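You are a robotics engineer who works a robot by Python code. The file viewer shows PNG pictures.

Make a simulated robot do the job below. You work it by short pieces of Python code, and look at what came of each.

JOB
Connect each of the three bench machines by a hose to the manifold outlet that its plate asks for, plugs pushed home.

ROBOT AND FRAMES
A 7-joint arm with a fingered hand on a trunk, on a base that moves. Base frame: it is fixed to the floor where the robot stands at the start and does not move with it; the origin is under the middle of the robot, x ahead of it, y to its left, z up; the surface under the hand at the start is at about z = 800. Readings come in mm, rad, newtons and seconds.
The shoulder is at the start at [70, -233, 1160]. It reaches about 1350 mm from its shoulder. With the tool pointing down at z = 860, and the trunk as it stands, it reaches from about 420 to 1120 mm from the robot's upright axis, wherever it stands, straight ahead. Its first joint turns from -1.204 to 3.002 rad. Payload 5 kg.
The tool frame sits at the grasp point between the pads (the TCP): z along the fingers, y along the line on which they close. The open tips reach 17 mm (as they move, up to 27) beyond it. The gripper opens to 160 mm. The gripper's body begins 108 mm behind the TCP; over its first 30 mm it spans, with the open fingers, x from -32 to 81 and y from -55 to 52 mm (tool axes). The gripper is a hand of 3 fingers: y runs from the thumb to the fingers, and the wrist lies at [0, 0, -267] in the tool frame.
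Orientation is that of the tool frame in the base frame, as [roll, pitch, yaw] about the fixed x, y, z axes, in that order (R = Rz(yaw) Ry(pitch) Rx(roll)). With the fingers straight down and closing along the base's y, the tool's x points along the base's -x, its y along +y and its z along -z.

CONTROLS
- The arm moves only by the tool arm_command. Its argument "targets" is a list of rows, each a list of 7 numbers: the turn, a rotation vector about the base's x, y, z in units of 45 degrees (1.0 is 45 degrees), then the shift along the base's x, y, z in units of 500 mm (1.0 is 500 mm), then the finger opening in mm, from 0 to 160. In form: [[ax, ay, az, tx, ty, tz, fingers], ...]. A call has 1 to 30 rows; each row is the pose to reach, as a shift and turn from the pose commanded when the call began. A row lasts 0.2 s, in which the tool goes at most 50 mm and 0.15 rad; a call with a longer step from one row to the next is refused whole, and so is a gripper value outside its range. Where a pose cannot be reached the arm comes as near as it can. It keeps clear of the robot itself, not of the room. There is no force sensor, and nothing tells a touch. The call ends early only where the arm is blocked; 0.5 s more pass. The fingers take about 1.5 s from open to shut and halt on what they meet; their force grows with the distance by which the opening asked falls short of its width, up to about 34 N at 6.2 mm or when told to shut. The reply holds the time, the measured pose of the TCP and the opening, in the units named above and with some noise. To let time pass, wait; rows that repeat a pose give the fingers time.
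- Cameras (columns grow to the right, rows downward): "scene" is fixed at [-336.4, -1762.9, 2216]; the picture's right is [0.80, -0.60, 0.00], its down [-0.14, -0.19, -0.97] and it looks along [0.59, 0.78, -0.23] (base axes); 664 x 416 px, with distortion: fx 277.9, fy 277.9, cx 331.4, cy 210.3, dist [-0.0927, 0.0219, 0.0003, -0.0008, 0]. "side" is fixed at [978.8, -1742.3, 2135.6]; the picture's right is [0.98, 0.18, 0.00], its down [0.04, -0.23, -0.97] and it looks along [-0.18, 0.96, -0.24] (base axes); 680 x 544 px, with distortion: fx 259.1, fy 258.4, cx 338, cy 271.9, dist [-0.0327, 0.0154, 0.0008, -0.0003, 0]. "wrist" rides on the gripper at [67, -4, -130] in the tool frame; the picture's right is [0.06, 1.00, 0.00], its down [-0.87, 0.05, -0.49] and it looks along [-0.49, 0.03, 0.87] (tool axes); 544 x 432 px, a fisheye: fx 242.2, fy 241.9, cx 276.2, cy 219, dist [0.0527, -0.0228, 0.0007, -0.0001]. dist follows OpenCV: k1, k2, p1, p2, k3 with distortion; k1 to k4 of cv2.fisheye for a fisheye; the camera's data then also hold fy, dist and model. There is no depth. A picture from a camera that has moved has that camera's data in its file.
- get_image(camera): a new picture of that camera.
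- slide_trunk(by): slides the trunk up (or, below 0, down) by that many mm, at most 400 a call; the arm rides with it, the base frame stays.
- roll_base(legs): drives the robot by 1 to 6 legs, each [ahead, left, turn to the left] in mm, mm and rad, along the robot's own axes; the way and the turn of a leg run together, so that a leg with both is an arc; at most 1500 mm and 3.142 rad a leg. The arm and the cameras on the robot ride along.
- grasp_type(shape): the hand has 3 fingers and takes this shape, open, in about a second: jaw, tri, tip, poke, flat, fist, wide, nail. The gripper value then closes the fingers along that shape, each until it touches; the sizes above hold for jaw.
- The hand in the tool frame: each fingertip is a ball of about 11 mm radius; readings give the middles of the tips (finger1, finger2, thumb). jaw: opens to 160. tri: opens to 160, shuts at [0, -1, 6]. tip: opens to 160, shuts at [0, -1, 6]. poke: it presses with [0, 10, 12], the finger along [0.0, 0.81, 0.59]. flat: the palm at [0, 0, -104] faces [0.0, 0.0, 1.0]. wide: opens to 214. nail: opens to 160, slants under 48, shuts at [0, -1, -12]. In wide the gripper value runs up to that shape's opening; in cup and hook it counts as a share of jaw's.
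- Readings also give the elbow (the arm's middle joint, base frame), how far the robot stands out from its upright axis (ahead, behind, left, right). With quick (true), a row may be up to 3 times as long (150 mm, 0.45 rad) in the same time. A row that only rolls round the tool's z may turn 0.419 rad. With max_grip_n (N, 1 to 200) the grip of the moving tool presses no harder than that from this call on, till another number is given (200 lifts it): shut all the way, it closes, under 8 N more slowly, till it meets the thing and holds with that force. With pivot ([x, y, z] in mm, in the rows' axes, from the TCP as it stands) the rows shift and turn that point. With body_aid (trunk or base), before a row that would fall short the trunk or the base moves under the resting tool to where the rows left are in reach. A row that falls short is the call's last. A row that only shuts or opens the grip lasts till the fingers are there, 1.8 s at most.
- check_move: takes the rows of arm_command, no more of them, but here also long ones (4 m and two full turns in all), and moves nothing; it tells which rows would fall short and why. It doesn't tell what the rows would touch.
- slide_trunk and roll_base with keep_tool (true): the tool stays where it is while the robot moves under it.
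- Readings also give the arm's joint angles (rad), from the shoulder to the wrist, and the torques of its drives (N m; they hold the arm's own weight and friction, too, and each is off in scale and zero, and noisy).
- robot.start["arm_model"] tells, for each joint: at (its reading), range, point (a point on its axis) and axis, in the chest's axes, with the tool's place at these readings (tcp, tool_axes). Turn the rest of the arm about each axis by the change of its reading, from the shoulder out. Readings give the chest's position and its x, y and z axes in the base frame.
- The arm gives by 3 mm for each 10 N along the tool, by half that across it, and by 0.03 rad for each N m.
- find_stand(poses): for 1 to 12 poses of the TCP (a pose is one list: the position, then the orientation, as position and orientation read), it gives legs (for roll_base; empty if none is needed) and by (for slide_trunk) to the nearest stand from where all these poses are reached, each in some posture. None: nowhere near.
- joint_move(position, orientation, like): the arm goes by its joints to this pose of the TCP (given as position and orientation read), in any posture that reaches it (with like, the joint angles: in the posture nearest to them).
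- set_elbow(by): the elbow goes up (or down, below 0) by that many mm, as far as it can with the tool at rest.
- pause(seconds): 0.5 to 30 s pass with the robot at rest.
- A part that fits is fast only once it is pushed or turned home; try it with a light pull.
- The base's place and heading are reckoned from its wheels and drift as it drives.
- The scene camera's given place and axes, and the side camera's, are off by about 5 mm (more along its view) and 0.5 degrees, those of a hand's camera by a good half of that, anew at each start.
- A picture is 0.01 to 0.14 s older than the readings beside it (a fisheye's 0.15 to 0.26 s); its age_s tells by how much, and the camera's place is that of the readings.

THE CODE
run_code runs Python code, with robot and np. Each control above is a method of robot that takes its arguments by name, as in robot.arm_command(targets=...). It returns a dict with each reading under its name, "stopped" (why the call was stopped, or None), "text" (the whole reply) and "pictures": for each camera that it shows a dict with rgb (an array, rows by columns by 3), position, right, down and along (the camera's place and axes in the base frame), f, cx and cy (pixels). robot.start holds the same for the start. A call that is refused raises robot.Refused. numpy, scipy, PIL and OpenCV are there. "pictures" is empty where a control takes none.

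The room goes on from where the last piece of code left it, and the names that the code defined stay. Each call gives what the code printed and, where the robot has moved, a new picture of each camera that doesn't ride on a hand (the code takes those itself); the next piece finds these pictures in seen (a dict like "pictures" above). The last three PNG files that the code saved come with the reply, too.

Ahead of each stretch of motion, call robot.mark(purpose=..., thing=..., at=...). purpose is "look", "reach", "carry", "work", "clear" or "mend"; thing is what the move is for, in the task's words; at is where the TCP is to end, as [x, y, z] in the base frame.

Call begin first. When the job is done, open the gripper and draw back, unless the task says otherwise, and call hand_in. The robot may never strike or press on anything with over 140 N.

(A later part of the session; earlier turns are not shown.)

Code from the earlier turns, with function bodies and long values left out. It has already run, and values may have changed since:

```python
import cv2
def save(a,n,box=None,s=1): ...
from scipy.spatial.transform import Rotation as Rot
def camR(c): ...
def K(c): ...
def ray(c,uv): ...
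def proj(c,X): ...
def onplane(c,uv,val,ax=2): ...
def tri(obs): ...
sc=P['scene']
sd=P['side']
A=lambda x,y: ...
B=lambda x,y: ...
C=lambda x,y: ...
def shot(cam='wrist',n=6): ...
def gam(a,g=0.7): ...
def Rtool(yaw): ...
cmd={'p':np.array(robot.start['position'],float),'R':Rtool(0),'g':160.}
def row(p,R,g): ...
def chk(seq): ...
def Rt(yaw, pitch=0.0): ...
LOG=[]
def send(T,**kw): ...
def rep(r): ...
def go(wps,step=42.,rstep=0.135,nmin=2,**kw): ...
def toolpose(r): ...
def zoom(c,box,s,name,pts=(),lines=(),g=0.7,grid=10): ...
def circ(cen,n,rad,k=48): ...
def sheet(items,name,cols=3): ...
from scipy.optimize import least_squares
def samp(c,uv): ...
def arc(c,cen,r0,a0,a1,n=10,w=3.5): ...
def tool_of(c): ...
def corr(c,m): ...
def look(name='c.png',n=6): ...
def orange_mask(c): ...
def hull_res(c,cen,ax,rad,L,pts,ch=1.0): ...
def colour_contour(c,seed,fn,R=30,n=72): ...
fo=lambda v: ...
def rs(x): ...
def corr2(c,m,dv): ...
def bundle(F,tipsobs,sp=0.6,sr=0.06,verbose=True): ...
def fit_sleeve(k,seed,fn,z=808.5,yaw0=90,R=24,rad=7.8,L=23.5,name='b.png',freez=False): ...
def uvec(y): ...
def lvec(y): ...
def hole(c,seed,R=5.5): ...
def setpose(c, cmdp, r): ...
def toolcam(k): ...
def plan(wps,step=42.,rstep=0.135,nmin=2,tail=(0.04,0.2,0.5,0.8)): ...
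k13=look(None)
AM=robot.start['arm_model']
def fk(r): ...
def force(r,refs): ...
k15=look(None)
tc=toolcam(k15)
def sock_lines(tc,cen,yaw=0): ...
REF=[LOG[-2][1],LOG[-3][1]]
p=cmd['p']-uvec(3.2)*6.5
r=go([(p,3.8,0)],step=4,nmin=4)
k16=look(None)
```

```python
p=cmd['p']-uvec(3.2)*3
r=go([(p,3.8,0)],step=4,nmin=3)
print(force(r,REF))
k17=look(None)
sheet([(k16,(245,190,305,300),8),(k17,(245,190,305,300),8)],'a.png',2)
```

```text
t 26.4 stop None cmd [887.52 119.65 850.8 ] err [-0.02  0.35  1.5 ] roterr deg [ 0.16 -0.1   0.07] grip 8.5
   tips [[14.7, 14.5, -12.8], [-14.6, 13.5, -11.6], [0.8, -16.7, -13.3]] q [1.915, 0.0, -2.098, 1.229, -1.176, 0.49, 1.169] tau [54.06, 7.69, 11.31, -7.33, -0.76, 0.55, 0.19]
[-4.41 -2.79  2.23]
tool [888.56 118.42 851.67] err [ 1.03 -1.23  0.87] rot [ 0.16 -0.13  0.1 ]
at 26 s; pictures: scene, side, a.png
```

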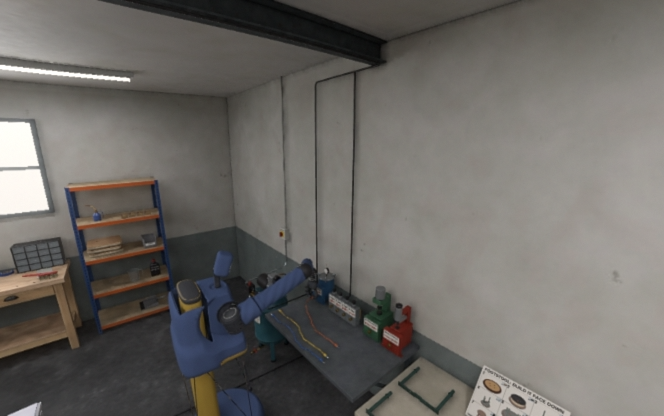

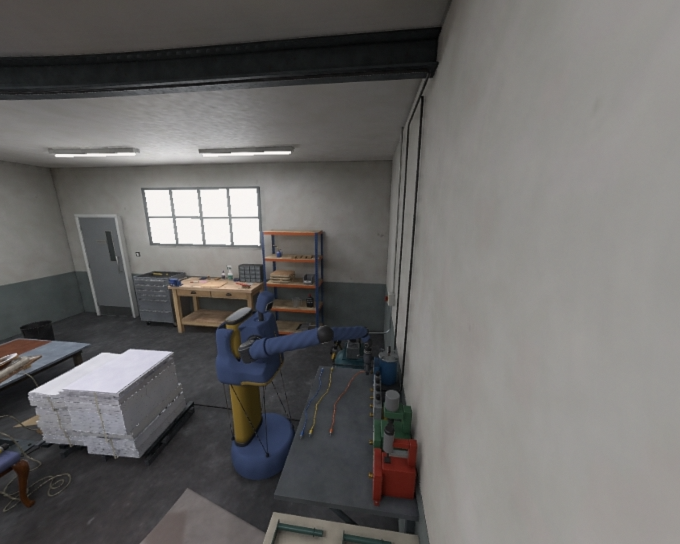

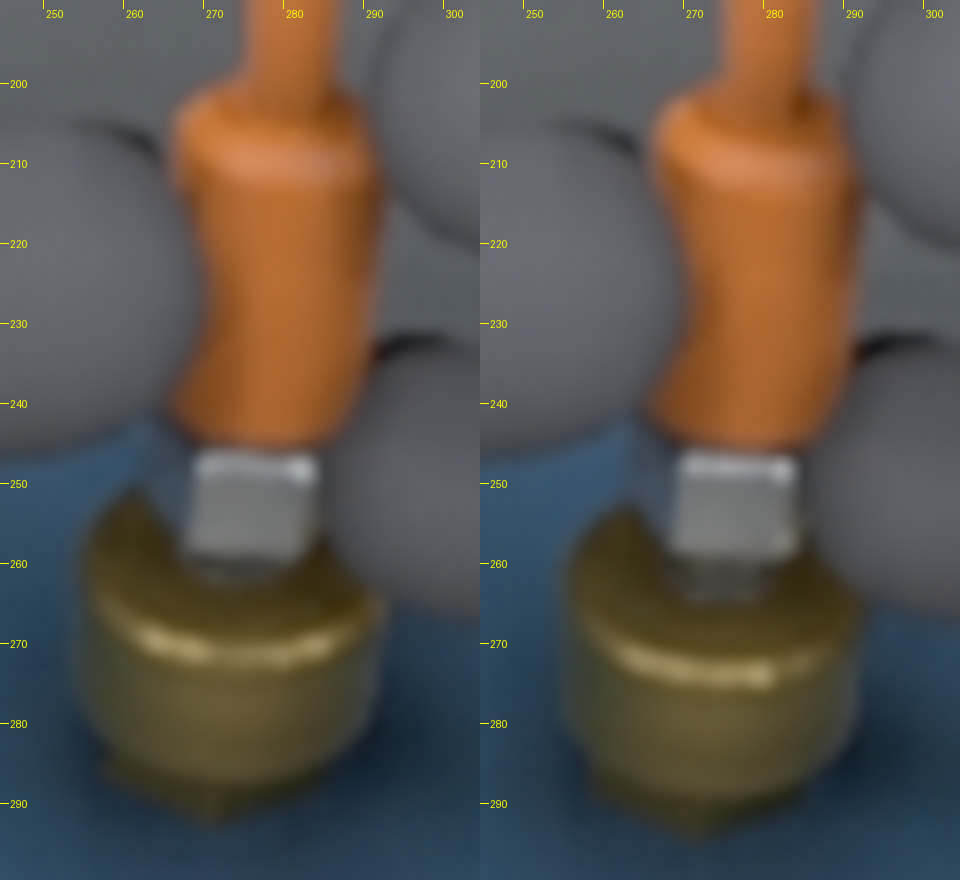

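```python
robot.mark(purpose='work',thing='orange hose plug: grip farther back and push it home in the glue pot',at=[895,120,849])
p0=cmd['p'].copy(); p=p0-uvec(3.2)*5.4+[0,0,-3]-lvec(3.2)*0.4
T=[list(p0)+[3.8,24,0],list((p0+p)/2)+[3.5,24,0],list(p)+[3.2,24,0],list(p)+[3.2,24,0]]
r=send(T)
k18=look(None)
sheet([(k17,(235,180,325,310),6),(k18,(235,180,325,310),6)],'a.png',2)
```

```text
t 28.1 stop None cmd [882.15 118.95 847.8 ] err [-1.95  0.45  0.6 ] roterr deg [ 0.27 -0.1   0.04] grip 23.5
   tips [[15.4, 21.7, -11.9], [-15.1, 23.6, -11.5], [0.6, -24.4, -12.7]] q [1.911, 0.009, -2.087, 1.251, -1.176, 0.476, 1.194] tau [54.89, 5.37, 11.81, -7.86, 0.57, -0.14, 0.08]
tool [880.98 118.52 847.9 ] err [-1.17 -0.43  0.1 ] rot [ 0.21 -0.15  0.19]
at 28 s; pictures: scene, side, a.png
```

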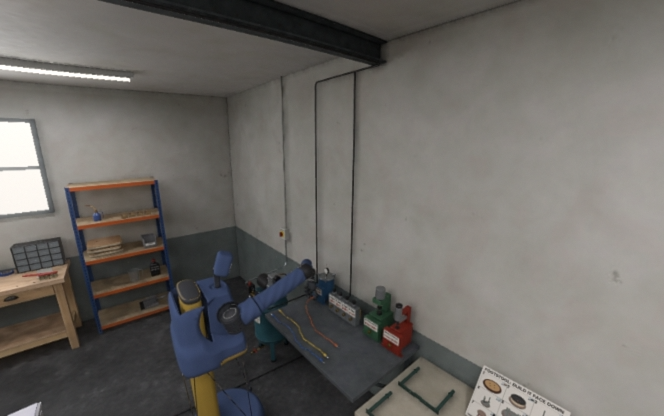

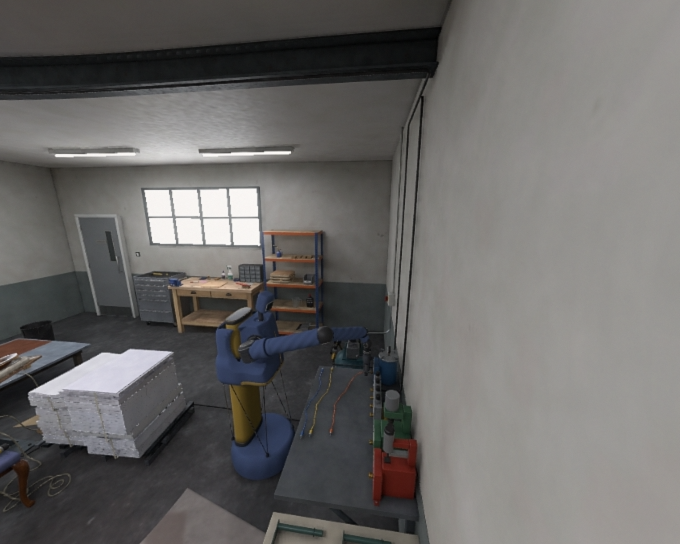

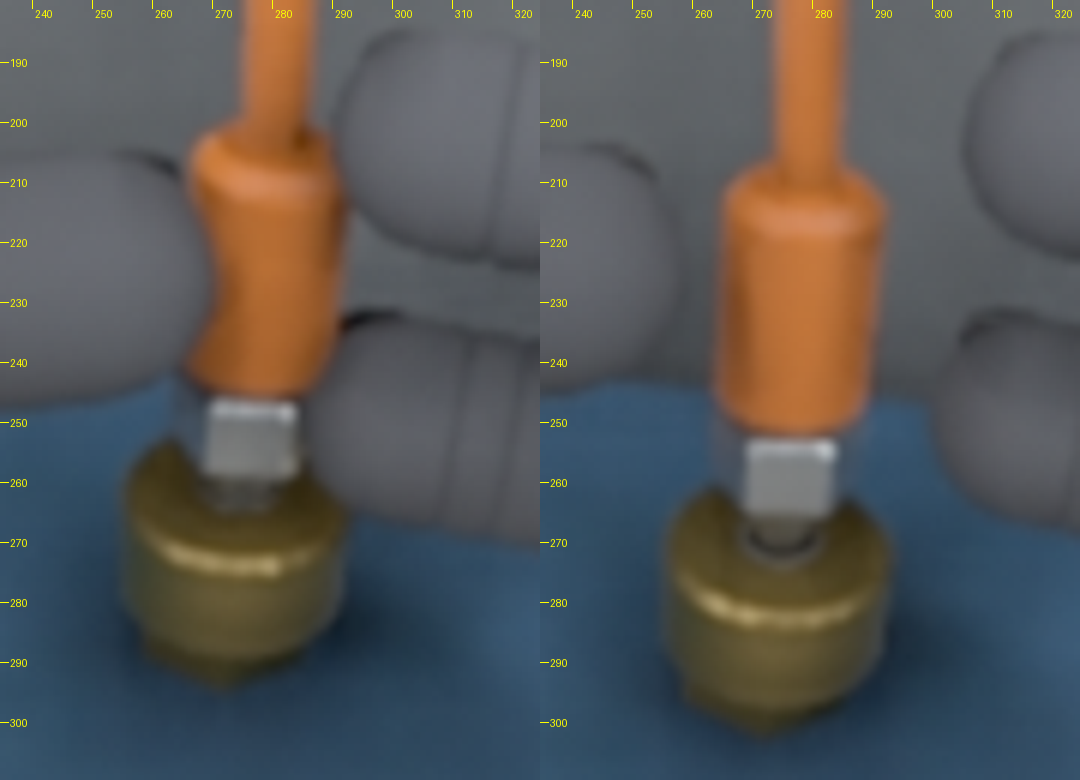

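```python
tc=toolcam(k18)
print('hole',onplane(tc,(275,268.3),-12),'hex front',onplane(tc,(276,265.6),-18.5),onplane(tc,(276.5,252.3),-18.5))
def fit_plug_tool(k,seed,fn,keep=lambda p:np.ones(len(p),bool),z0=-10,name='b.png'):
    tc=toolcam(k); pts=colour_contour(k,seed,fn,30); pts=pts[keep(pts)]; X0=onplane(tc,seed,z0)
    def axf(x): return np.array([-np.cos(x[3])*np.cos(x[4]),np.sin(x[3])*np.cos(x[4]),-np.sin(x[4])])
    def rs(x): return np.r_[hull_res(tc,x[:3],axf(x),7.47,23.85,pts,1.3)[0],x[4]*2]
    s=least_squares(rs,list(X0)+[0.001,0.001],loss='soft_l1',f_scale=0.3,x_scale=[1,1,1,.02,.02])
    x=s.x;H=hull_res(tc,x[:3],axf(x),7.47,23.85,pts,1.3)[1]
    if name: zoom(k,(240,190,320,300),8,name,pts,[np.vstack([H,H[:1]])])
    print('sleeve centre',x[:3],'yaw',np.degrees(x[3]),'nose up',np.degrees(x[4]),'res',np.median(abs(s.fun))); return x
x=fit_plug_tool(k18,(278,230),fo)
```

```text
hole [-31.32  -2.06 -12.  ] hex front [-23.56  -1.95 -18.5 ] [-13.66  -2.34 -18.5 ]
sleeve centre [-3.33 -2.16 -9.75] yaw 0.0768913540848533 nose up -0.13848014589785385 res 0.4116871878352807
at 28 s; pictures: b.png
```

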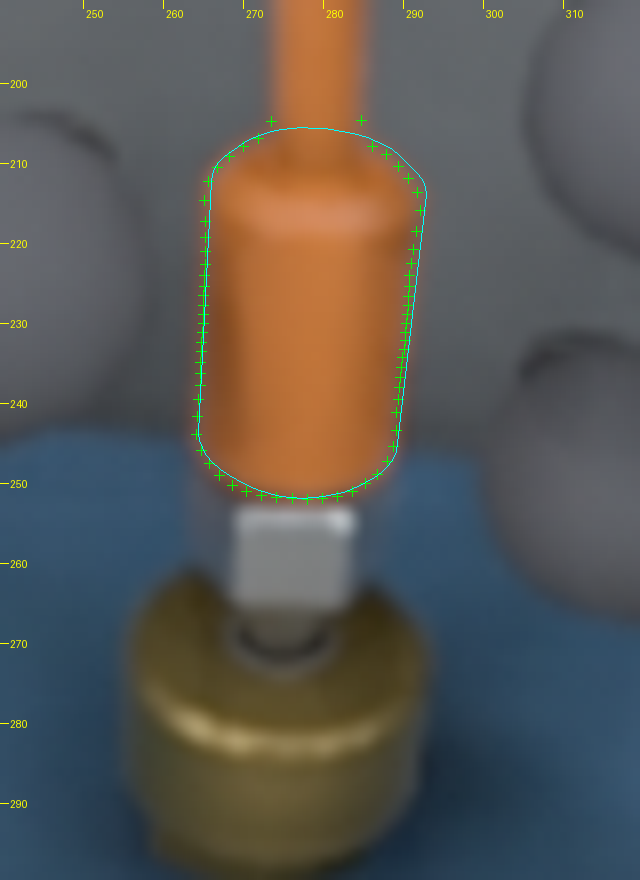

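```python
def hull_res(c,cen,ax,rad,L,pts,ch=1.0):
    ax=ax/np.linalg.norm(ax)
    Pn=np.vstack([circ(cen+ax*s*(L/2-d),ax,rr)[:-1] for s in(-1,1) for d,rr in((0,rad-ch),(ch,rad))])
    q=proj(c,Pn); H=q[cv2.convexHull((q*100).astype(np.float32),returnPoints=False).ravel()]
    E=np.roll(H,-1,0)-H; ln=np.linalg.norm(E,axis=1); ok=ln>1e-6;H=H[ok];E=E[ok]/ln[ok,None]
    N=np.c_[E[:,1],-E[:,0]]
    if ((H.mean(0)-H[0])@N[0])>0: N=-N
    return np.max(np.einsum('ijk,jk->ij',pts[:,None,:]-H[None],N),1),H
x=fit_plug_tool(k18,(278,230),fo,name=None)
p=cmd['p']-uvec(3.2)*4-lvec(3.2)*0.5
r=send([list(p)+[3.2,24,0]]+[list(p)+[3.2,0,0]]*4,max_grip_n=30)
print(force(r,REF))
k19=look(None)
sheet([(k18,(235,180,325,310),6),(k19,(235,180,325,310),6)],'a.png',2)
```

```text
sleeve centre [-4.65 -2.33 -8.16] yaw 0.5283721299193256 nose up 2.077452490815817 res 0.09167448454493476
t 30.0 stop None cmd [878.19 118.23 847.8 ] err [-2.19  1.07  1.5 ] roterr deg [0.31 0.13 0.27] grip 4.3
   tips [[15.6, 5.6, -12.5], [-15.0, 14.6, -12.1], [0.2, -16.3, -13.6]] q [1.913, 0.014, -2.084, 1.265, -1.178, 0.471, 1.201] tau [54.8, 5.17, 11.71, -9.26, 0.25, -0.29, 0.18]
[-0.47 -0.55  1.52]
tool [878.29 118.42 849.5 ] err [0.1  0.19 1.7 ] rot [ 0.22 -0.15  0.08]
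at 30 s; pictures: scene, side, a.png
```

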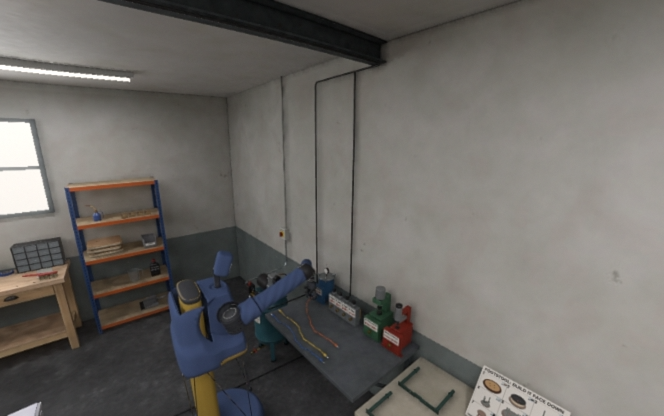

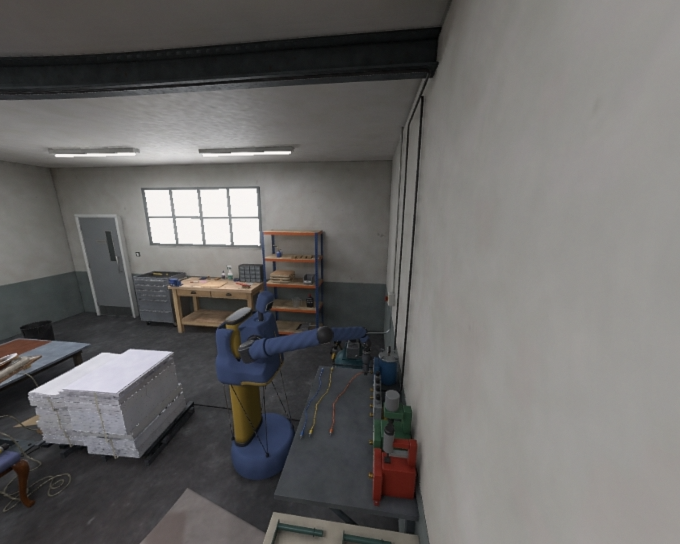

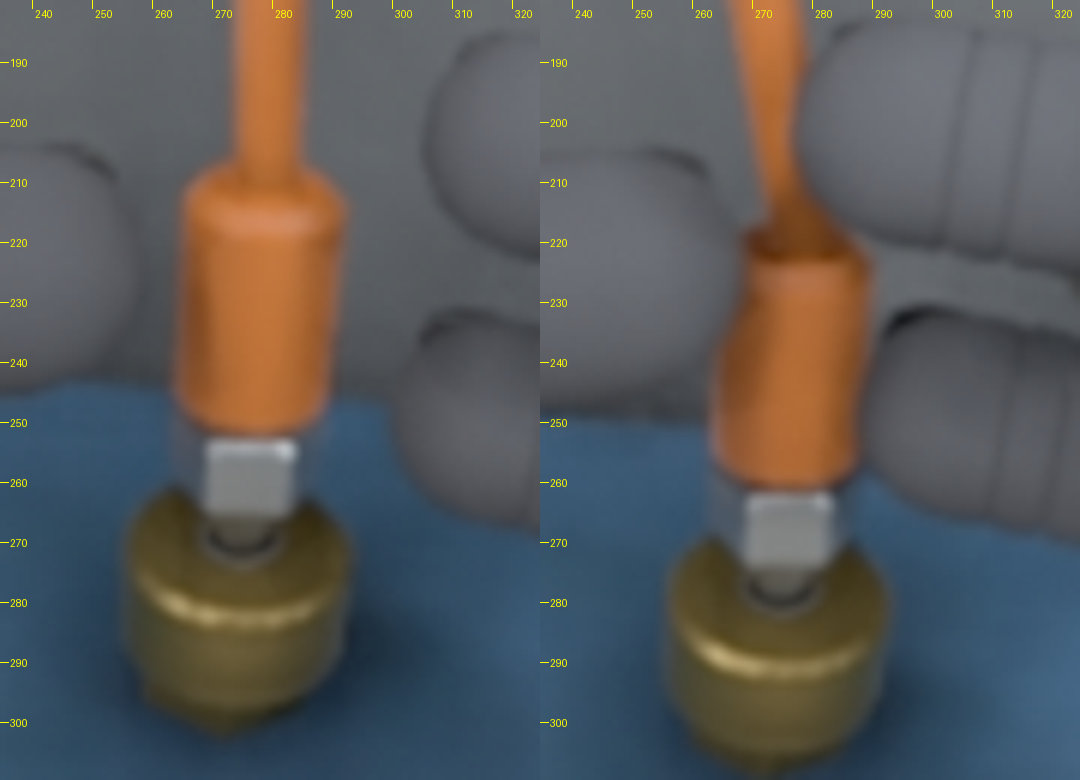

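```python
p=cmd['p']+uvec(3.2)*16
r=go([(p,3.2,0)],step=4)
print(force(r,REF))
k20=look(None)
sheet([(k19,(235,180,325,310),6),(k20,(235,180,325,310),6)],'a.png',2)
```

```text
t 31.8 stop None cmd [894.16 119.12 847.8 ] err [-9.16 -0.32  1.5 ] roterr deg [ 0.22 -0.16  0.27] grip 2.8
   tips [[15.6, 5.6, -12.5], [-15.8, 15.4, -11.0], [0.3, -14.6, -14.9]] q [1.906, -0.002, -2.094, 1.222, -1.182, 0.485, 1.171] tau [55.59, 12.17, 9.17, -19.08, 3.99, -5.89, 0.12]
[24.42  2.89 -5.72]
tool [887.44 118.6  848.94] err [-6.72 -0.52  1.14] rot [ 0.25 -0.18  0.26]
at 32 s; pictures: scene, side, a.png
```

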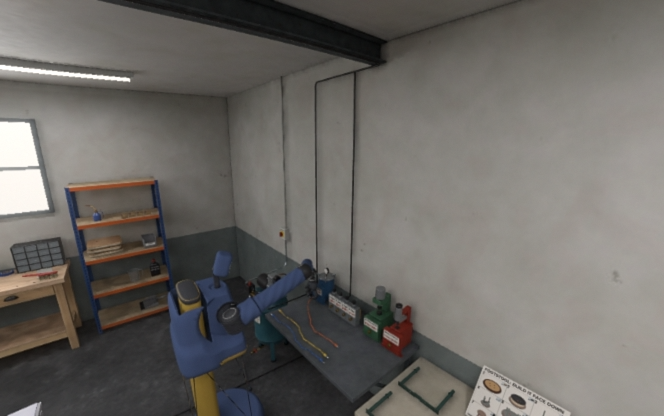

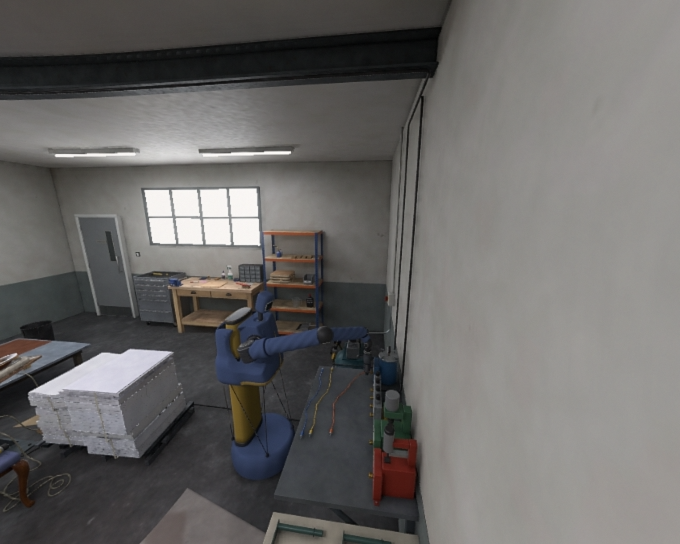

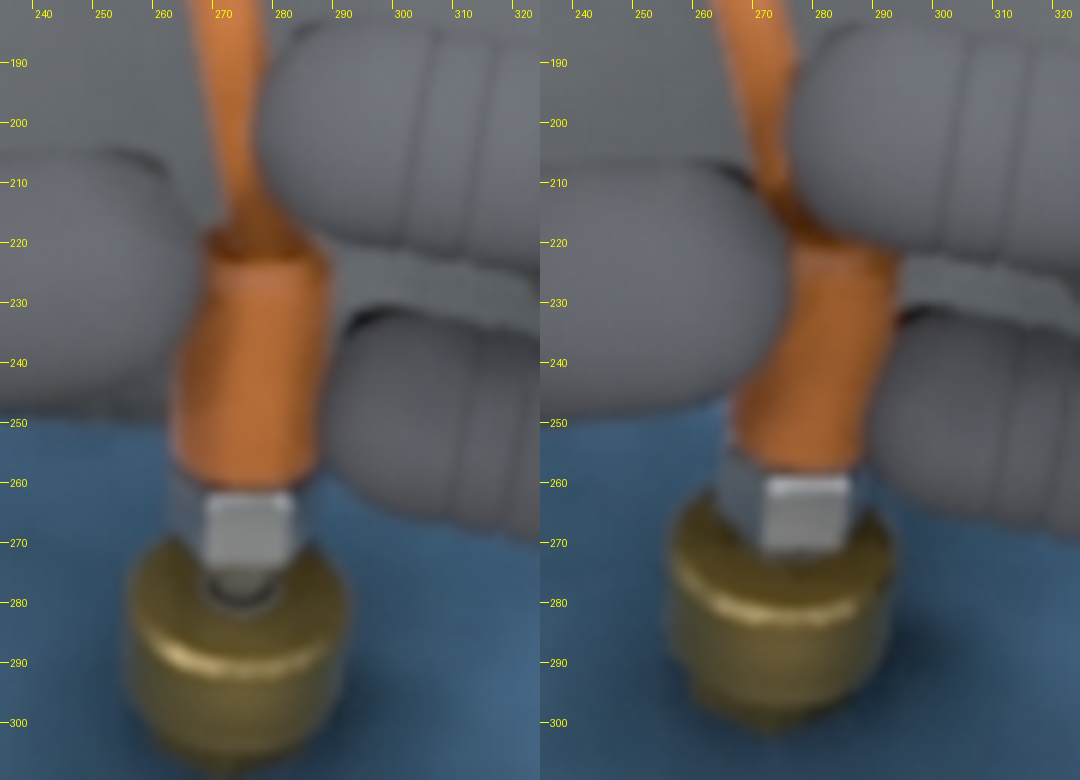

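```python
p=cmd['p']-uvec(3.2)*13
r=go([(p,3.2,0)],step=4)
print(force(r,REF))
k21=look(None)
sheet([(k20,(235,180,325,310),6),(k21,(235,180,325,310),6)],'a.png',2)
```

```text
t 33.1 stop None cmd [881.18 118.39 847.8 ] err [3.62 1.51 1.4 ] roterr deg [ 0.32 -0.04  0.27] grip 2.5
   tips [[15.6, 5.6, -12.5], [-15.8, 15.4, -11.0], [0.3, -14.6, -14.9]] q [1.911, 0.009, -2.084, 1.243, -1.185, 0.476, 1.18] tau [49.38, 1.37, 10.57, -2.19, -1.97, 3.61, 0.1]
[-16.45  -2.47   0.22]
tool [884.92 118.38 850.54] err [ 3.74 -0.02  2.74] rot [ 0.27 -0.09  0.37]
at 33 s; pictures: scene, side, a.png
```

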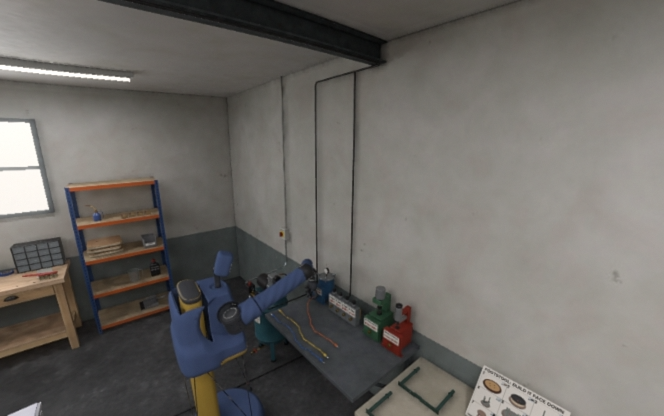

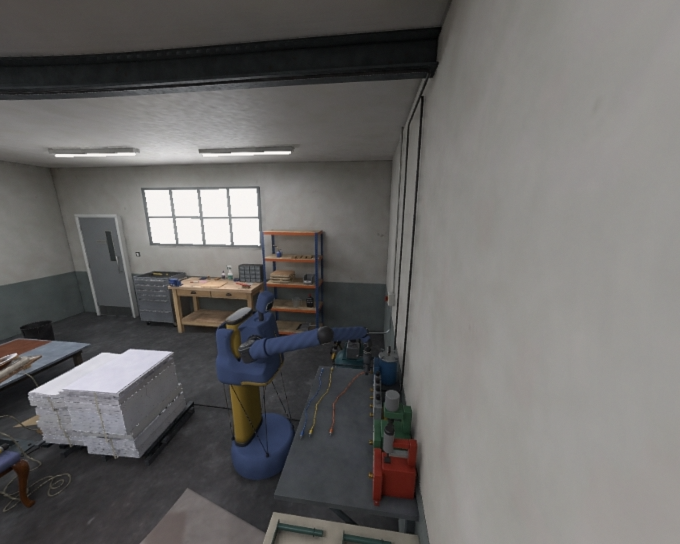

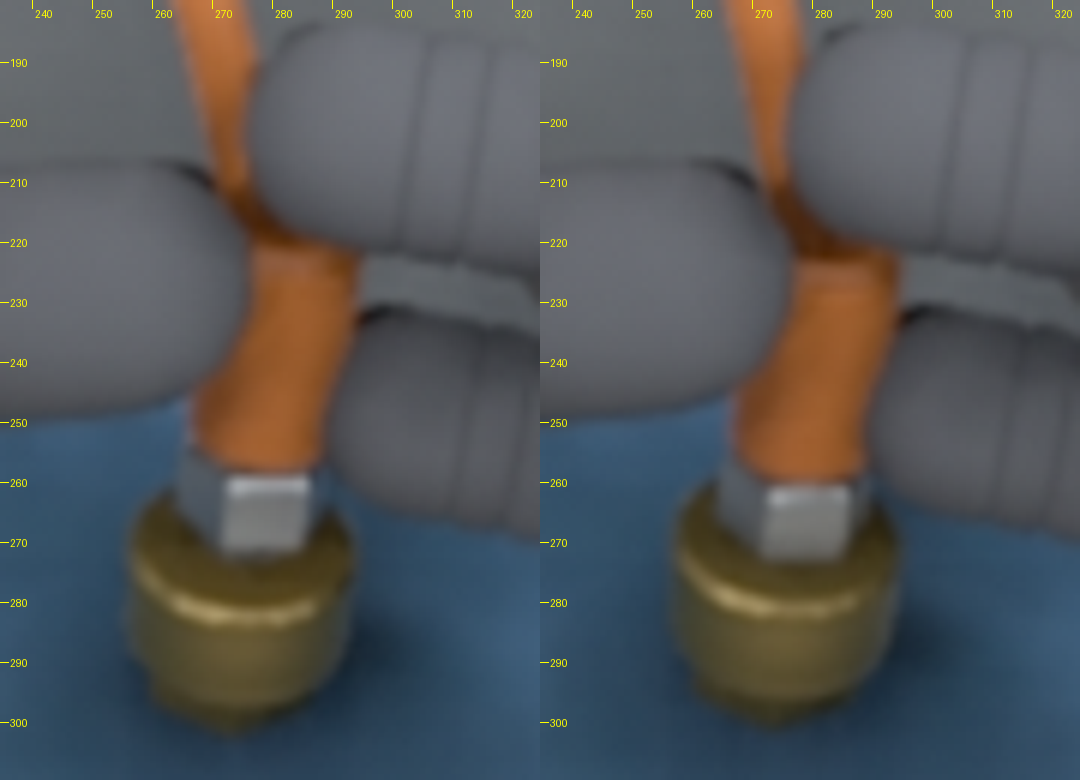

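```python
robot.mark(purpose='clear',thing='orange hose plug in the glue pot',at=[870,117,890])
p=cmd['p']+uvec(3.2)*4.5
r=send([list(p)+[3.2,30,0]]*3,max_grip_n=10)
k22=look(None)
s1=shot('scene',6); d1=shot('side',6)
sheet([(k21,(235,180,325,310),5),(k22,(235,180,325,310),5)],'a.png',2)
zoom(s1,(295,300,365,370),12,'b.png'); zoom(d1,(295,385,365,455),12,'c.png')
```

```text
t 34.2 stop None cmd [885.68 118.65 847.8 ] err [-1.48  0.15  1.6 ] roterr deg [0.32 0.02 0.16] grip 30.0
   tips [[15.2, 26.5, -10.8], [-15.8, 27.1, -12.2], [-0.4, -27.1, -12.9]] q [1.906, 0.007, -2.086, 1.237, -1.185, 0.476, 1.18] tau [52.73, 6.51, 12.66, -7.41, 0.27, -0.31, 0.21]
tool [885.71 118.38 848.56] err [ 0.03 -0.26  0.76] rot [ 0.18 -0.03  0.2 ]
at 34 s; pictures: scene, side, a.png, b.png, c.png
```

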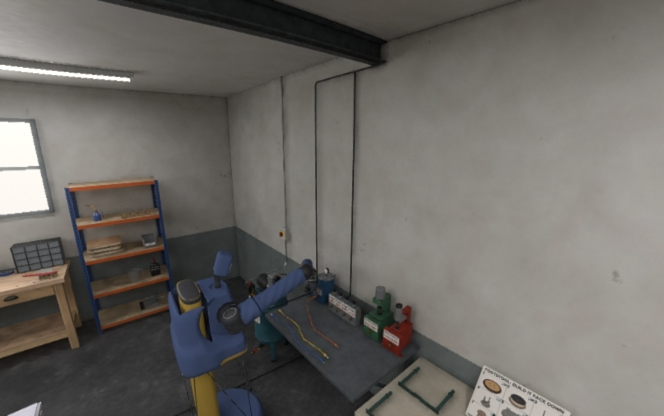

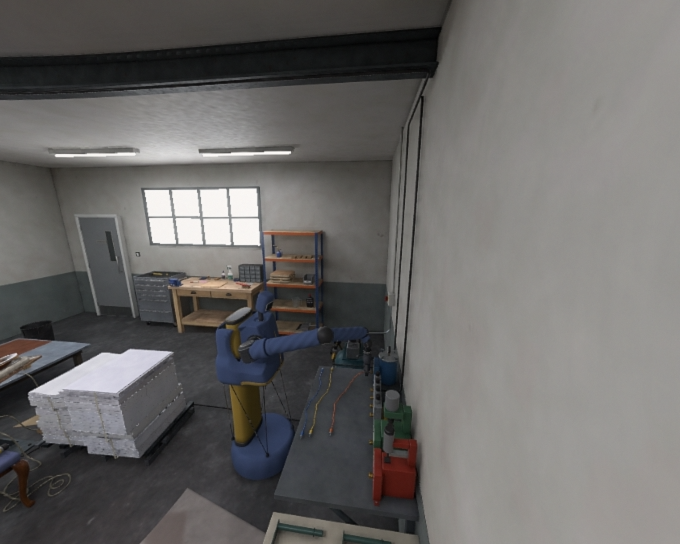

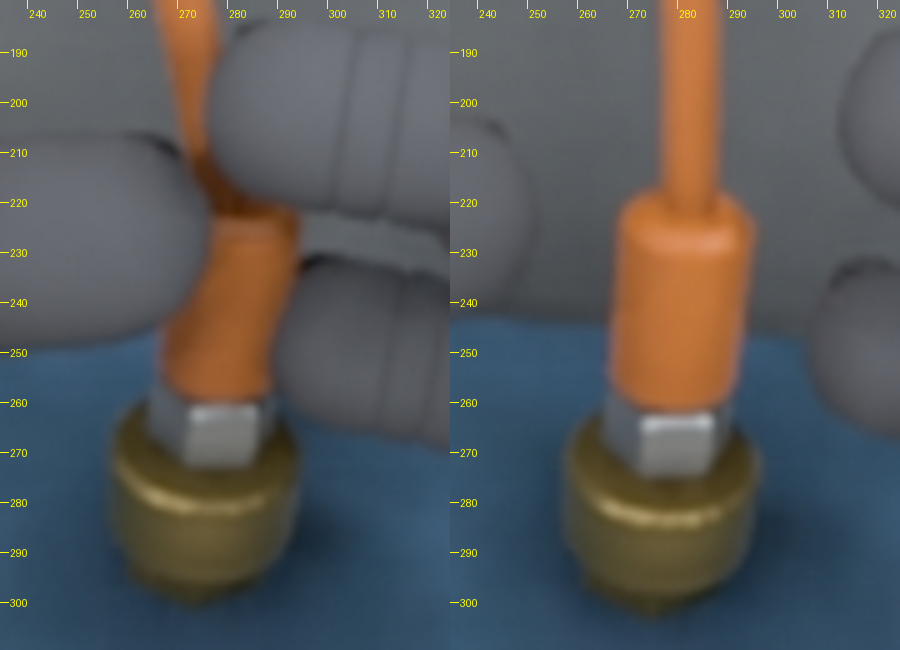

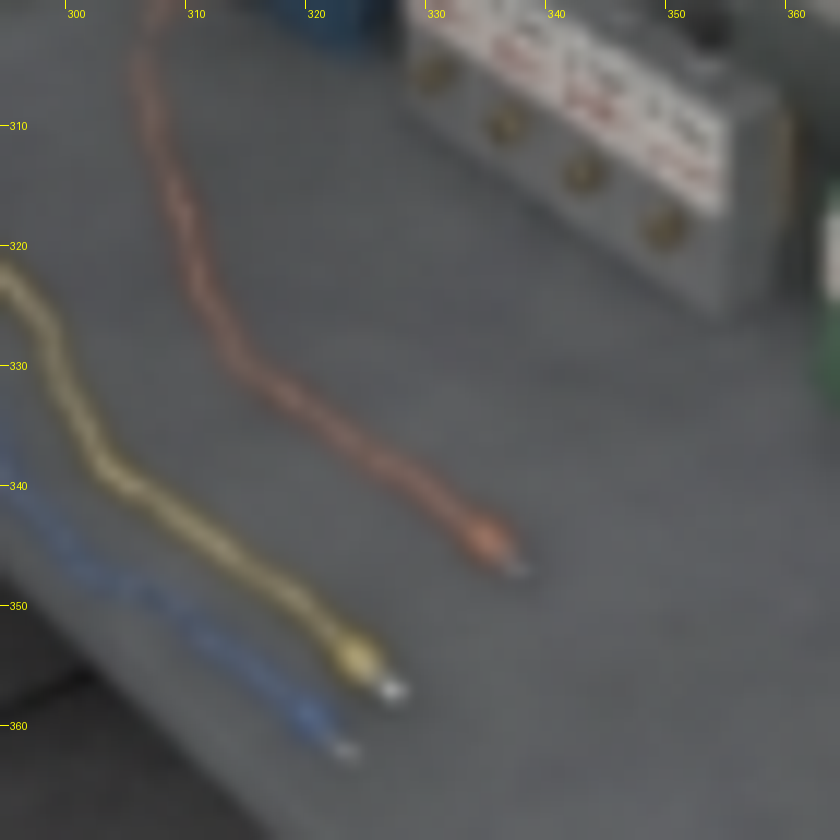

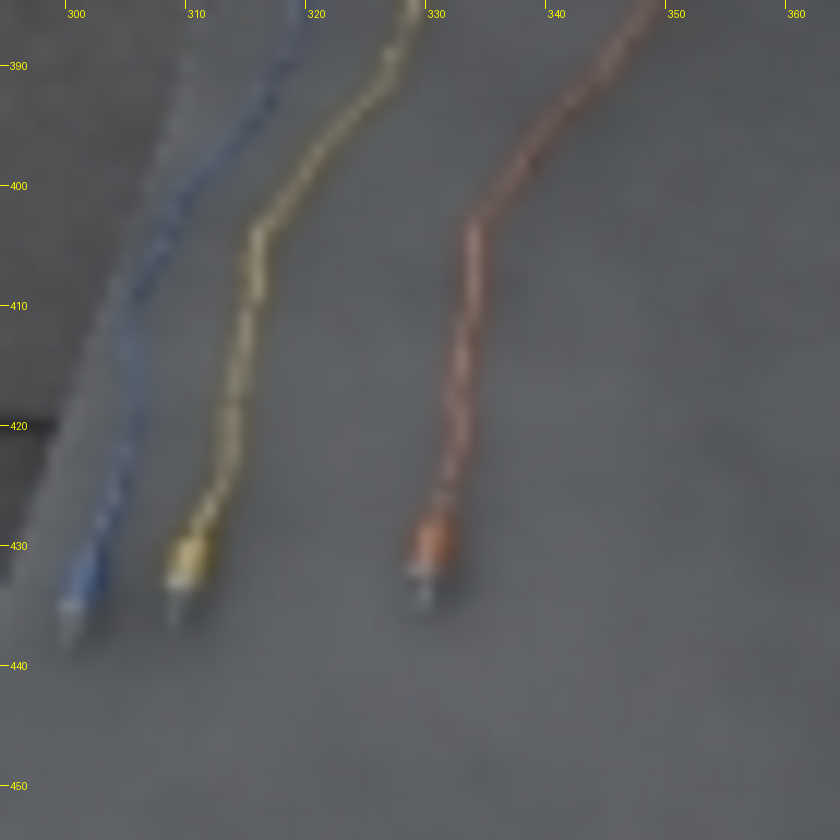

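```python
def edge_pts(c,segs,w=2.5):
    out=[]
    for (p,n) in segs:
        n=np.array(n,float);n/=np.linalg.norm(n); t=np.linspace(-w,w,41); pp=np.array(p)+np.outer(t,n)
        v=samp(c,pp); g=np.linalg.norm(v[4:]-v[:-4],axis=1); out.append(pp[2+np.argmax(g)])
    return np.array(out)
fb=lambda v:(v[...,0]+v[...,1])/2-v[...,2]
def brass_contour(c,seed,a0=-20,a1=200,n=45,R=32,r0=12):
    pts=[]
    for a in np.radians(np.linspace(a0,a1,n)):
        rr=np.arange(r0,R,0.1); pp=np.array(seed)+np.outer(rr,[np.cos(a),np.sin(a)]); v=fb(samp(c,pp))
        g=v[:-10]-v[10:]; j=np.argmax(g); pts.append(pp[j+5])
    return np.array(pts)
x22=fit_plug_tool(k22,(281,240),fo,name=None,z0=-12)
tc=toolcam(k22)
def hexlines(tc,x,af=13.6,roll=0):
    ax=np.array([-np.cos(x[3])*np.cos(x[4]),np.sin(x[3])*np.cos(x[4]),-np.sin(x[4])]); b=np.cross([0,0,1.],ax);b/=np.linalg.norm(b);up=np.cross(b,ax)
    t=np.radians(np.arange(0,361,60)+roll); ring=af/np.sqrt(3)*(np.outer(np.cos(t),b)+np.outer(np.sin(t),up))
    return [proj(tc,x[:3]+ax*s+ring) for s in (12,22)]
def sock_lines(tc,cen):
    a=np.array([-1.,0,0]); return [proj(tc,circ(cen+a*d,a,rr)) for d,rr in((0,4.8),(0.4,11.7),(14,12.2))]
x18=fit_plug_tool(k18,(278,230),fo,name=None)
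h18=onplane(tc,(275,268.3),-10.5); h22=onplane(tc,(277.3,269.3),-10.5); print(h18,h22)
sheet([(k18,(245,225,305,305),9,(),hexlines(tc,x18)+sock_lines(tc,h18)),(k22,(245,225,305,305),9,(),hexlines(tc,x22)+sock_lines(tc,h22))],'a.png',2)
sheet([(k18,(245,225,305,305),9),(k22,(245,225,305,305),9)],'b.png',2)
```

```text
sleeve centre [ -9.49  -0.3  -11.61] yaw 0.039364712661872796 nose up -2.037305862543384 res 0.10268241443654935
sleeve centre [-4.65 -2.33 -8.16] yaw 0.5283721299193256 nose up 2.077452490815817 res 0.09167448454493476
[-32.62  -1.98 -10.5 ] [-33.36  -0.45 -10.5 ]
at 34 s; pictures: a.png, b.png
```

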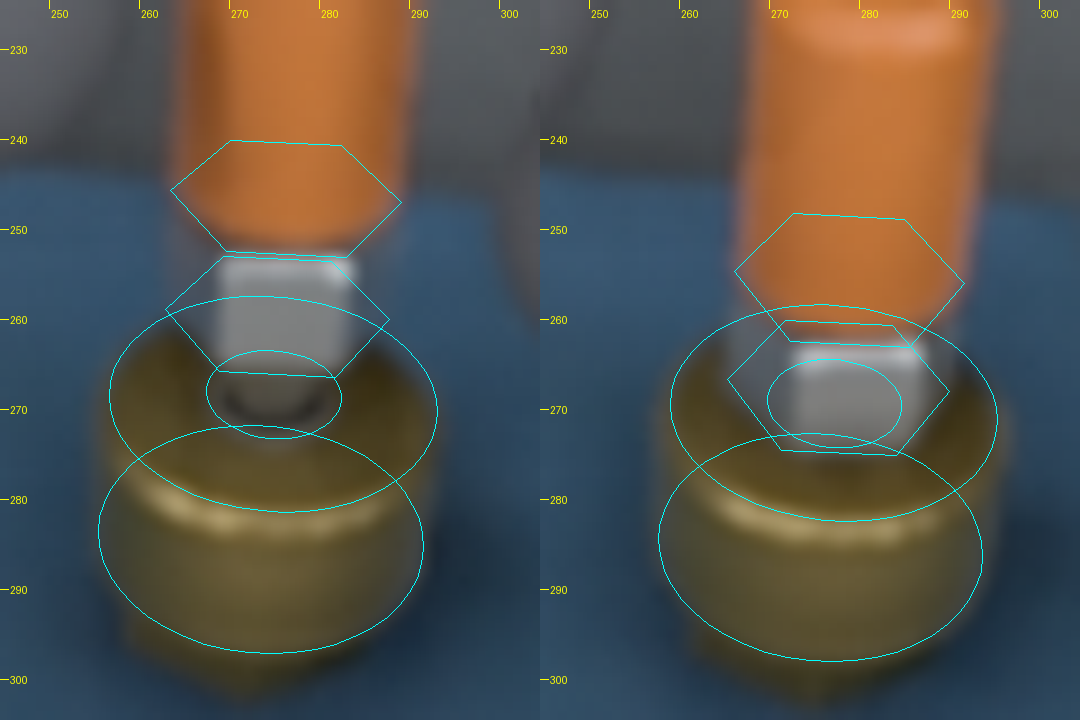

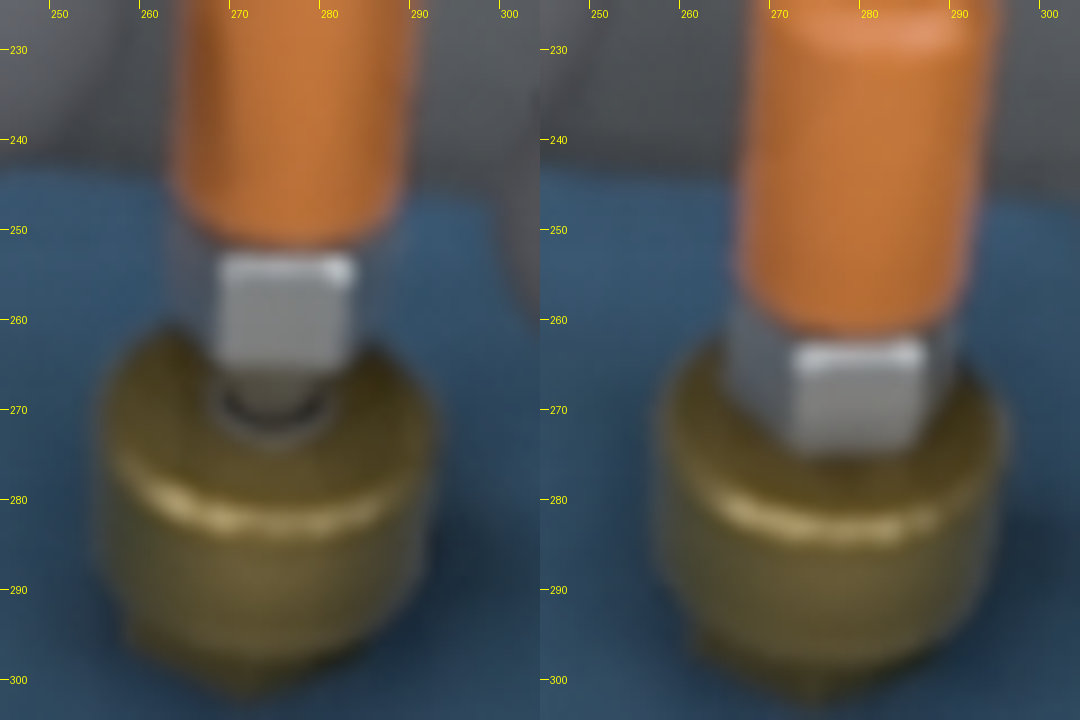

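```python
known=[((683.7,104.6,807.5),A(323,427),B(359,280)),((586.5,170.3,807.5),A(242,428),B(309,250)),((507.5,147,807.5),A(197,455),B(260,255)),((938,-174.8,860),A(581,422),B(505,387))]
free=[(A(488,720),B(159,570),807.5),(A(510,690),B(204,558),807.5),(A(631,671),B(296,618),807.5),(A(545,399),B(505,349),860),(A(620,447),B(505,429),860),(A(661,473),B(505,473),860),(A(775,551),B(502,611),860),(A(897,629),B(502,775),860)]
def adj(c,v):
    o=dict(c); o['position']=np.array(c['position'])+v[:3]; o['right'],o['down'],o['along']=(Rot.from_rotvec(np.radians(v[3:])).as_matrix()@camR(c)).T; return o
def rs(x):
    a,b=adj(sc,x[:6]),adj(sd,x[6:12]); out=list(x[:3]/7)+list(x[3:6]/.5)+list(x[6:9]/7)+list(x[9:12]/.5)
    for X,ua,ub in known: out+=list((proj(a,np.array(X))-ua)/.4)+list((proj(b,np.array(X))-ub)/.4)
    for (ua,ub,z),xy in zip(free,x[12:].reshape(-1,2)): X=np.r_[xy,z]; out+=list((proj(a,X)-ua)/.4)+list((proj(b,X)-ub)/.4)
    return np.array(out)
s=least_squares(rs,np.r_[np.zeros(12),np.ravel([tri([(sc,a),(sd,b)])[0][:2] for a,b,z in free])])
print(s.x[:12],s.cost); print(s.x[12:].reshape(-1,2))
SC,SD=adj(sc,s.x[:6]),adj(sd,s.x[6:12])
def fixed(ua,ub,z=807.5):
    f=lambda xy:np.r_[proj(SC,np.r_[xy,z])-ua,proj(SD,np.r_[xy,z])-ub]
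    s=least_squares(f,onplane(SD,ub,z)[:2]); return np.r_[s.x,z],s.fun.round(1)
print(fixed((335.2,344.4),(330.3,429.3)),fixed((337.7,346.8),(329.6,434.0)),onplane(SD,(331.9,424),803))
```

```text
[-0.78 -0.81 -0.92 -0.15  0.07 -0.42  3.01 -0.57 -1.37  0.31 -0.15 -0.24] 3.138882819562569
[[ 539.69 -506.95]
 [ 588.45 -481.34]
 [ 717.89 -543.57]
 [ 933.74  -94.79]
 [ 942.77 -253.67]
 [ 947.54 -332.24]
 [ 955.24 -539.9 ]
 [ 966.47 -729.43]]
(array([ 707.55, -445.64,  807.5 ]), array([-0.4,  0. ,  0.2,  0.3])) (array([ 708.53, -478.37,  807.5 ]), array([ 0.1,  0.1, -0. , -0.1])) [ 706.24 -396.66  803.  ]
at 34 s; pictures: none, as the robot has not moved
```

```python
robot.mark(purpose='reach',thing='free plug of the orange hose',at=[708,-443,799])
p0=cmd['p'].copy()
r=go([(p0+[-8,0,30],3.2,30),(p0+[-70,-50,65],-8,30),((725,-380,870),-78,30),((709,-443.5,828),-88,30)],step=46)
k23=look()
```

```text
t 38.2 stop None cmd [ 709.  -443.5  828. ] err [-1.4  0.1  0.1] roterr deg [-0.06  0.2  -0.04] grip 30.4
   tips [[15.2, 26.5, -10.8], [-15.8, 27.1, -12.2], [-0.4, -27.1, -12.9]] q [2.058, 0.997, -2.183, 1.881, -1.314, 0.182, 2.365] tau [35.95, -12.45, 15.21, -2.51, 0.5, -0.38, 0.06]
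tool [ 707.51 -444.52  827.77] err [-1.49 -1.02 -0.23] rot [-0.17  0.3  -0.04]
at 38 s; pictures: scene, side, c.png
```

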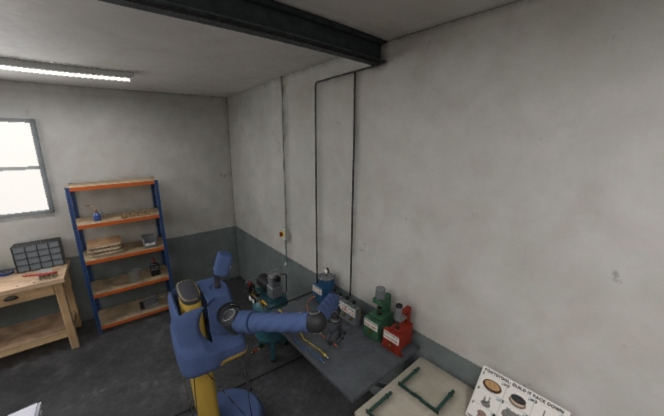

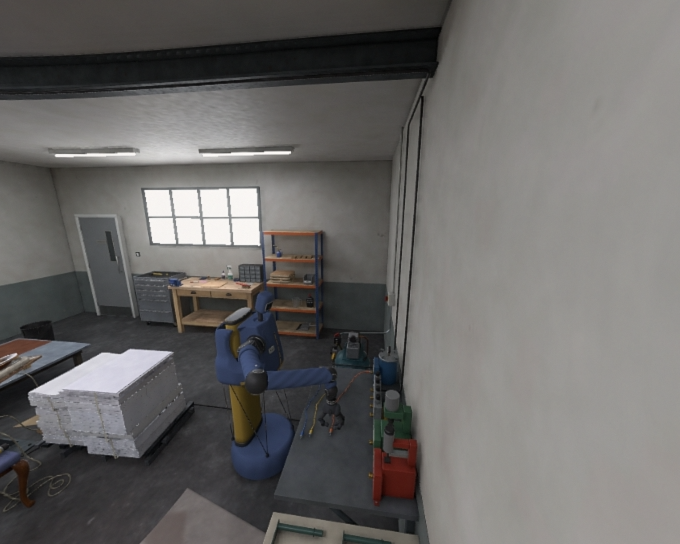

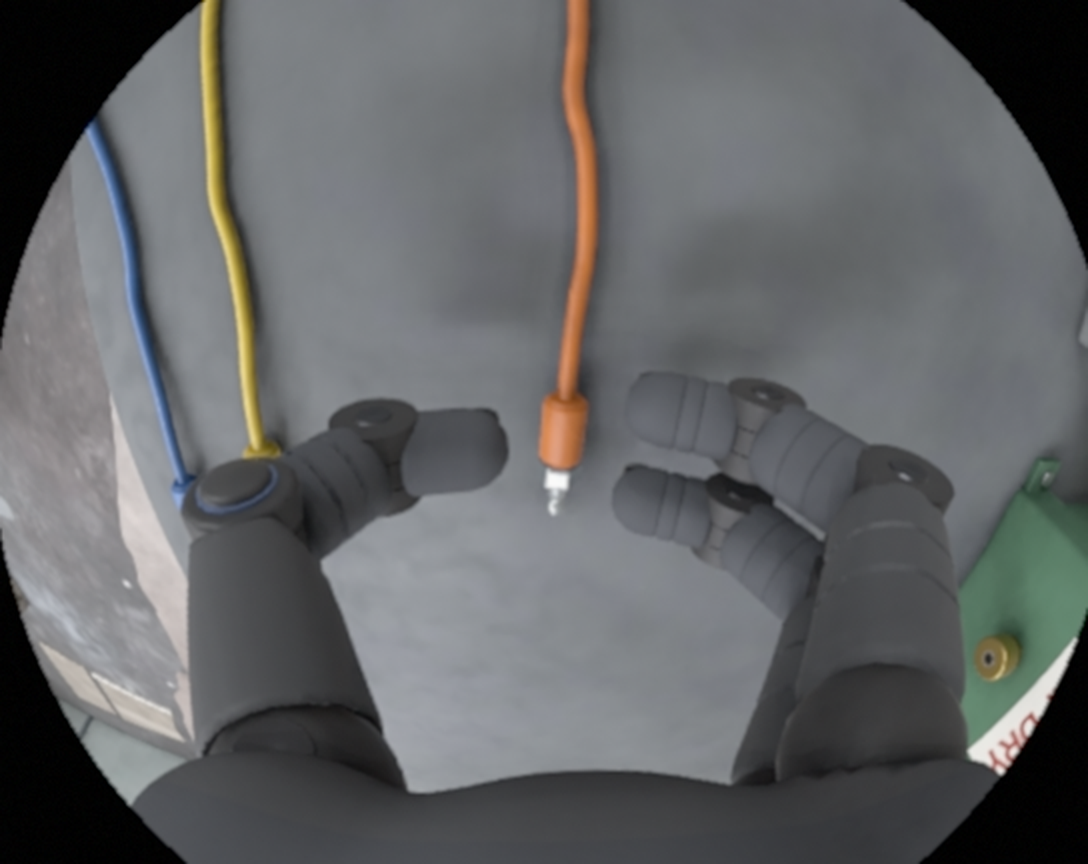

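```python
fy=lambda v:(v[...,0]+v[...,1])/2-v[...,2]
fbl=lambda v:v[...,2]-v[...,0]
def meas_lying(k,seed,fn,name='b.png',zt=None):
    tc=toolcam(k); zt=cmd['p'][2]-798-9.3 if zt is None else zt
    pts=colour_contour(k,seed,fn,28); X0=onplane(tc,seed,zt)
    axf=lambda x:np.array([-np.cos(x[2]),np.sin(x[2]),0])
    best=None
    for a0 in (0.01,0.3,-0.3):
        s=least_squares(lambda x:hull_res(tc,np.r_[x[:2],zt],axf(x),x[3],x[4],pts,1.3)[0],[X0[0],X0[1],a0,7.47,23.9],loss='soft_l1',f_scale=0.3,x_scale=[1,1,.02,1,1])
        if best is None or s.cost<best.cost: best=s
    x=best.x; cen=np.r_[x[:2],zt]; H=hull_res(tc,cen,axf(x),x[3],x[4],pts,1.3)[1]; m=H.mean(0).astype(int)
    if name: zoom(k,(m[0]-45,m[1]-40,m[0]+45,m[1]+55),8,name,list(proj(tc,np.array([cen+axf(x)*t for t in(22,38)]))),[np.vstack([H,H[:1]])])
    cw=cmd['p']+cmd['R'].as_matrix()@cen; yw=cmd['yaw']+np.degrees(x[2])
    print('in tool',cen,'dyaw',np.degrees(x[2]),'r',x[3],'L',x[4],'res',np.median(abs(best.fun)),'-> cmd frame',cw,yw)
    return cw,yw
cw,yw=meas_lying(k23,(281.5,215),fo)
print(hole(k23,(494,329.5),3.5))
```

```text
in tool [-10.06   0.39  20.7 ] dyaw -1.1130480594015746 r 7.5103367357111654 L 24.109110546109964 res 0.08653092812000923 -> cmd frame [ 709.74 -453.54  807.3 ] -89.11304805940158
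[493.67 328.97]
at 38 s; pictures: b.png
```

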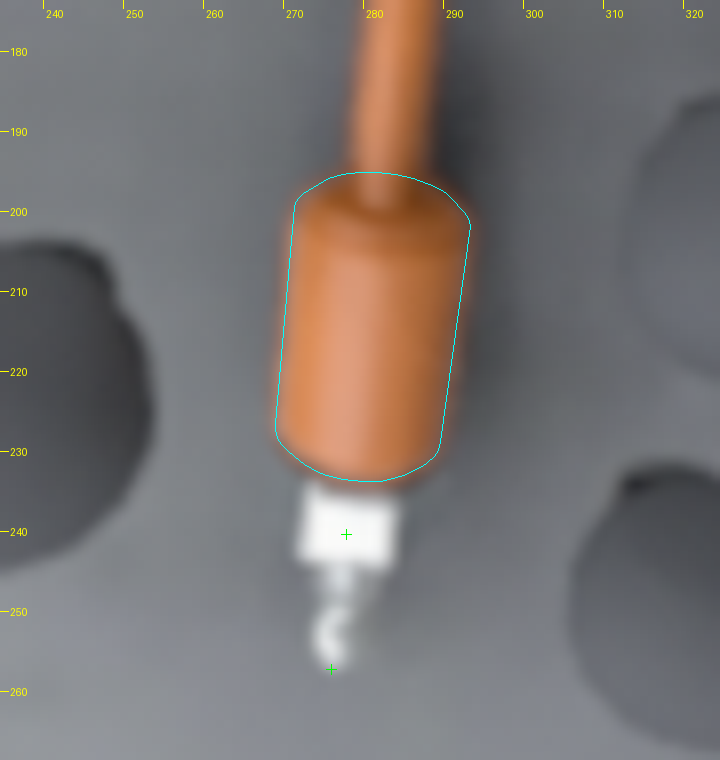

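```python
def pick(cw,yw,back=3.0,z=795.8):
    p=cw-uvec(yw)*back+lvec(yw)*1.3; p[2]=z
    mid=p.copy(); mid[2]=z+18
    T=plan([(mid,yw,30),(p,yw,30)],step=12,tail=(0.25,0.6))
    T=np.vstack([T]+[np.r_[p,yw,0,0]]*3)
    return send(T,max_grip_n=10)
free_r=r
r=pick(cw,yw)
print(force(r,[free_r]))
k24=look(None)
zoom(k24,(200,170,370,290),7,'a.png')
```

```text
t 40.5 stop None cmd [ 710.99 -450.52  795.8 ] err [-0.59  1.42  2.6 ] roterr deg [-0.06  0.15  0.1 ] grip 10.7
   tips [[15.2, 14.0, -12.0], [-15.6, 14.5, -12.3], [0.6, -18.3, -12.8]] q [2.023, 0.997, -2.203, 1.862, -1.274, 0.155, 2.367] tau [34.07, -10.59, 11.53, -3.65, 0.12, 0.02, 0.13]
[-1.3  -0.46 -3.59]
tool [ 710.82 -450.8   798.48] err [-0.18 -0.28  2.68] rot [-0.08  0.24  0.19]
at 40 s; pictures: scene, side, a.png
```

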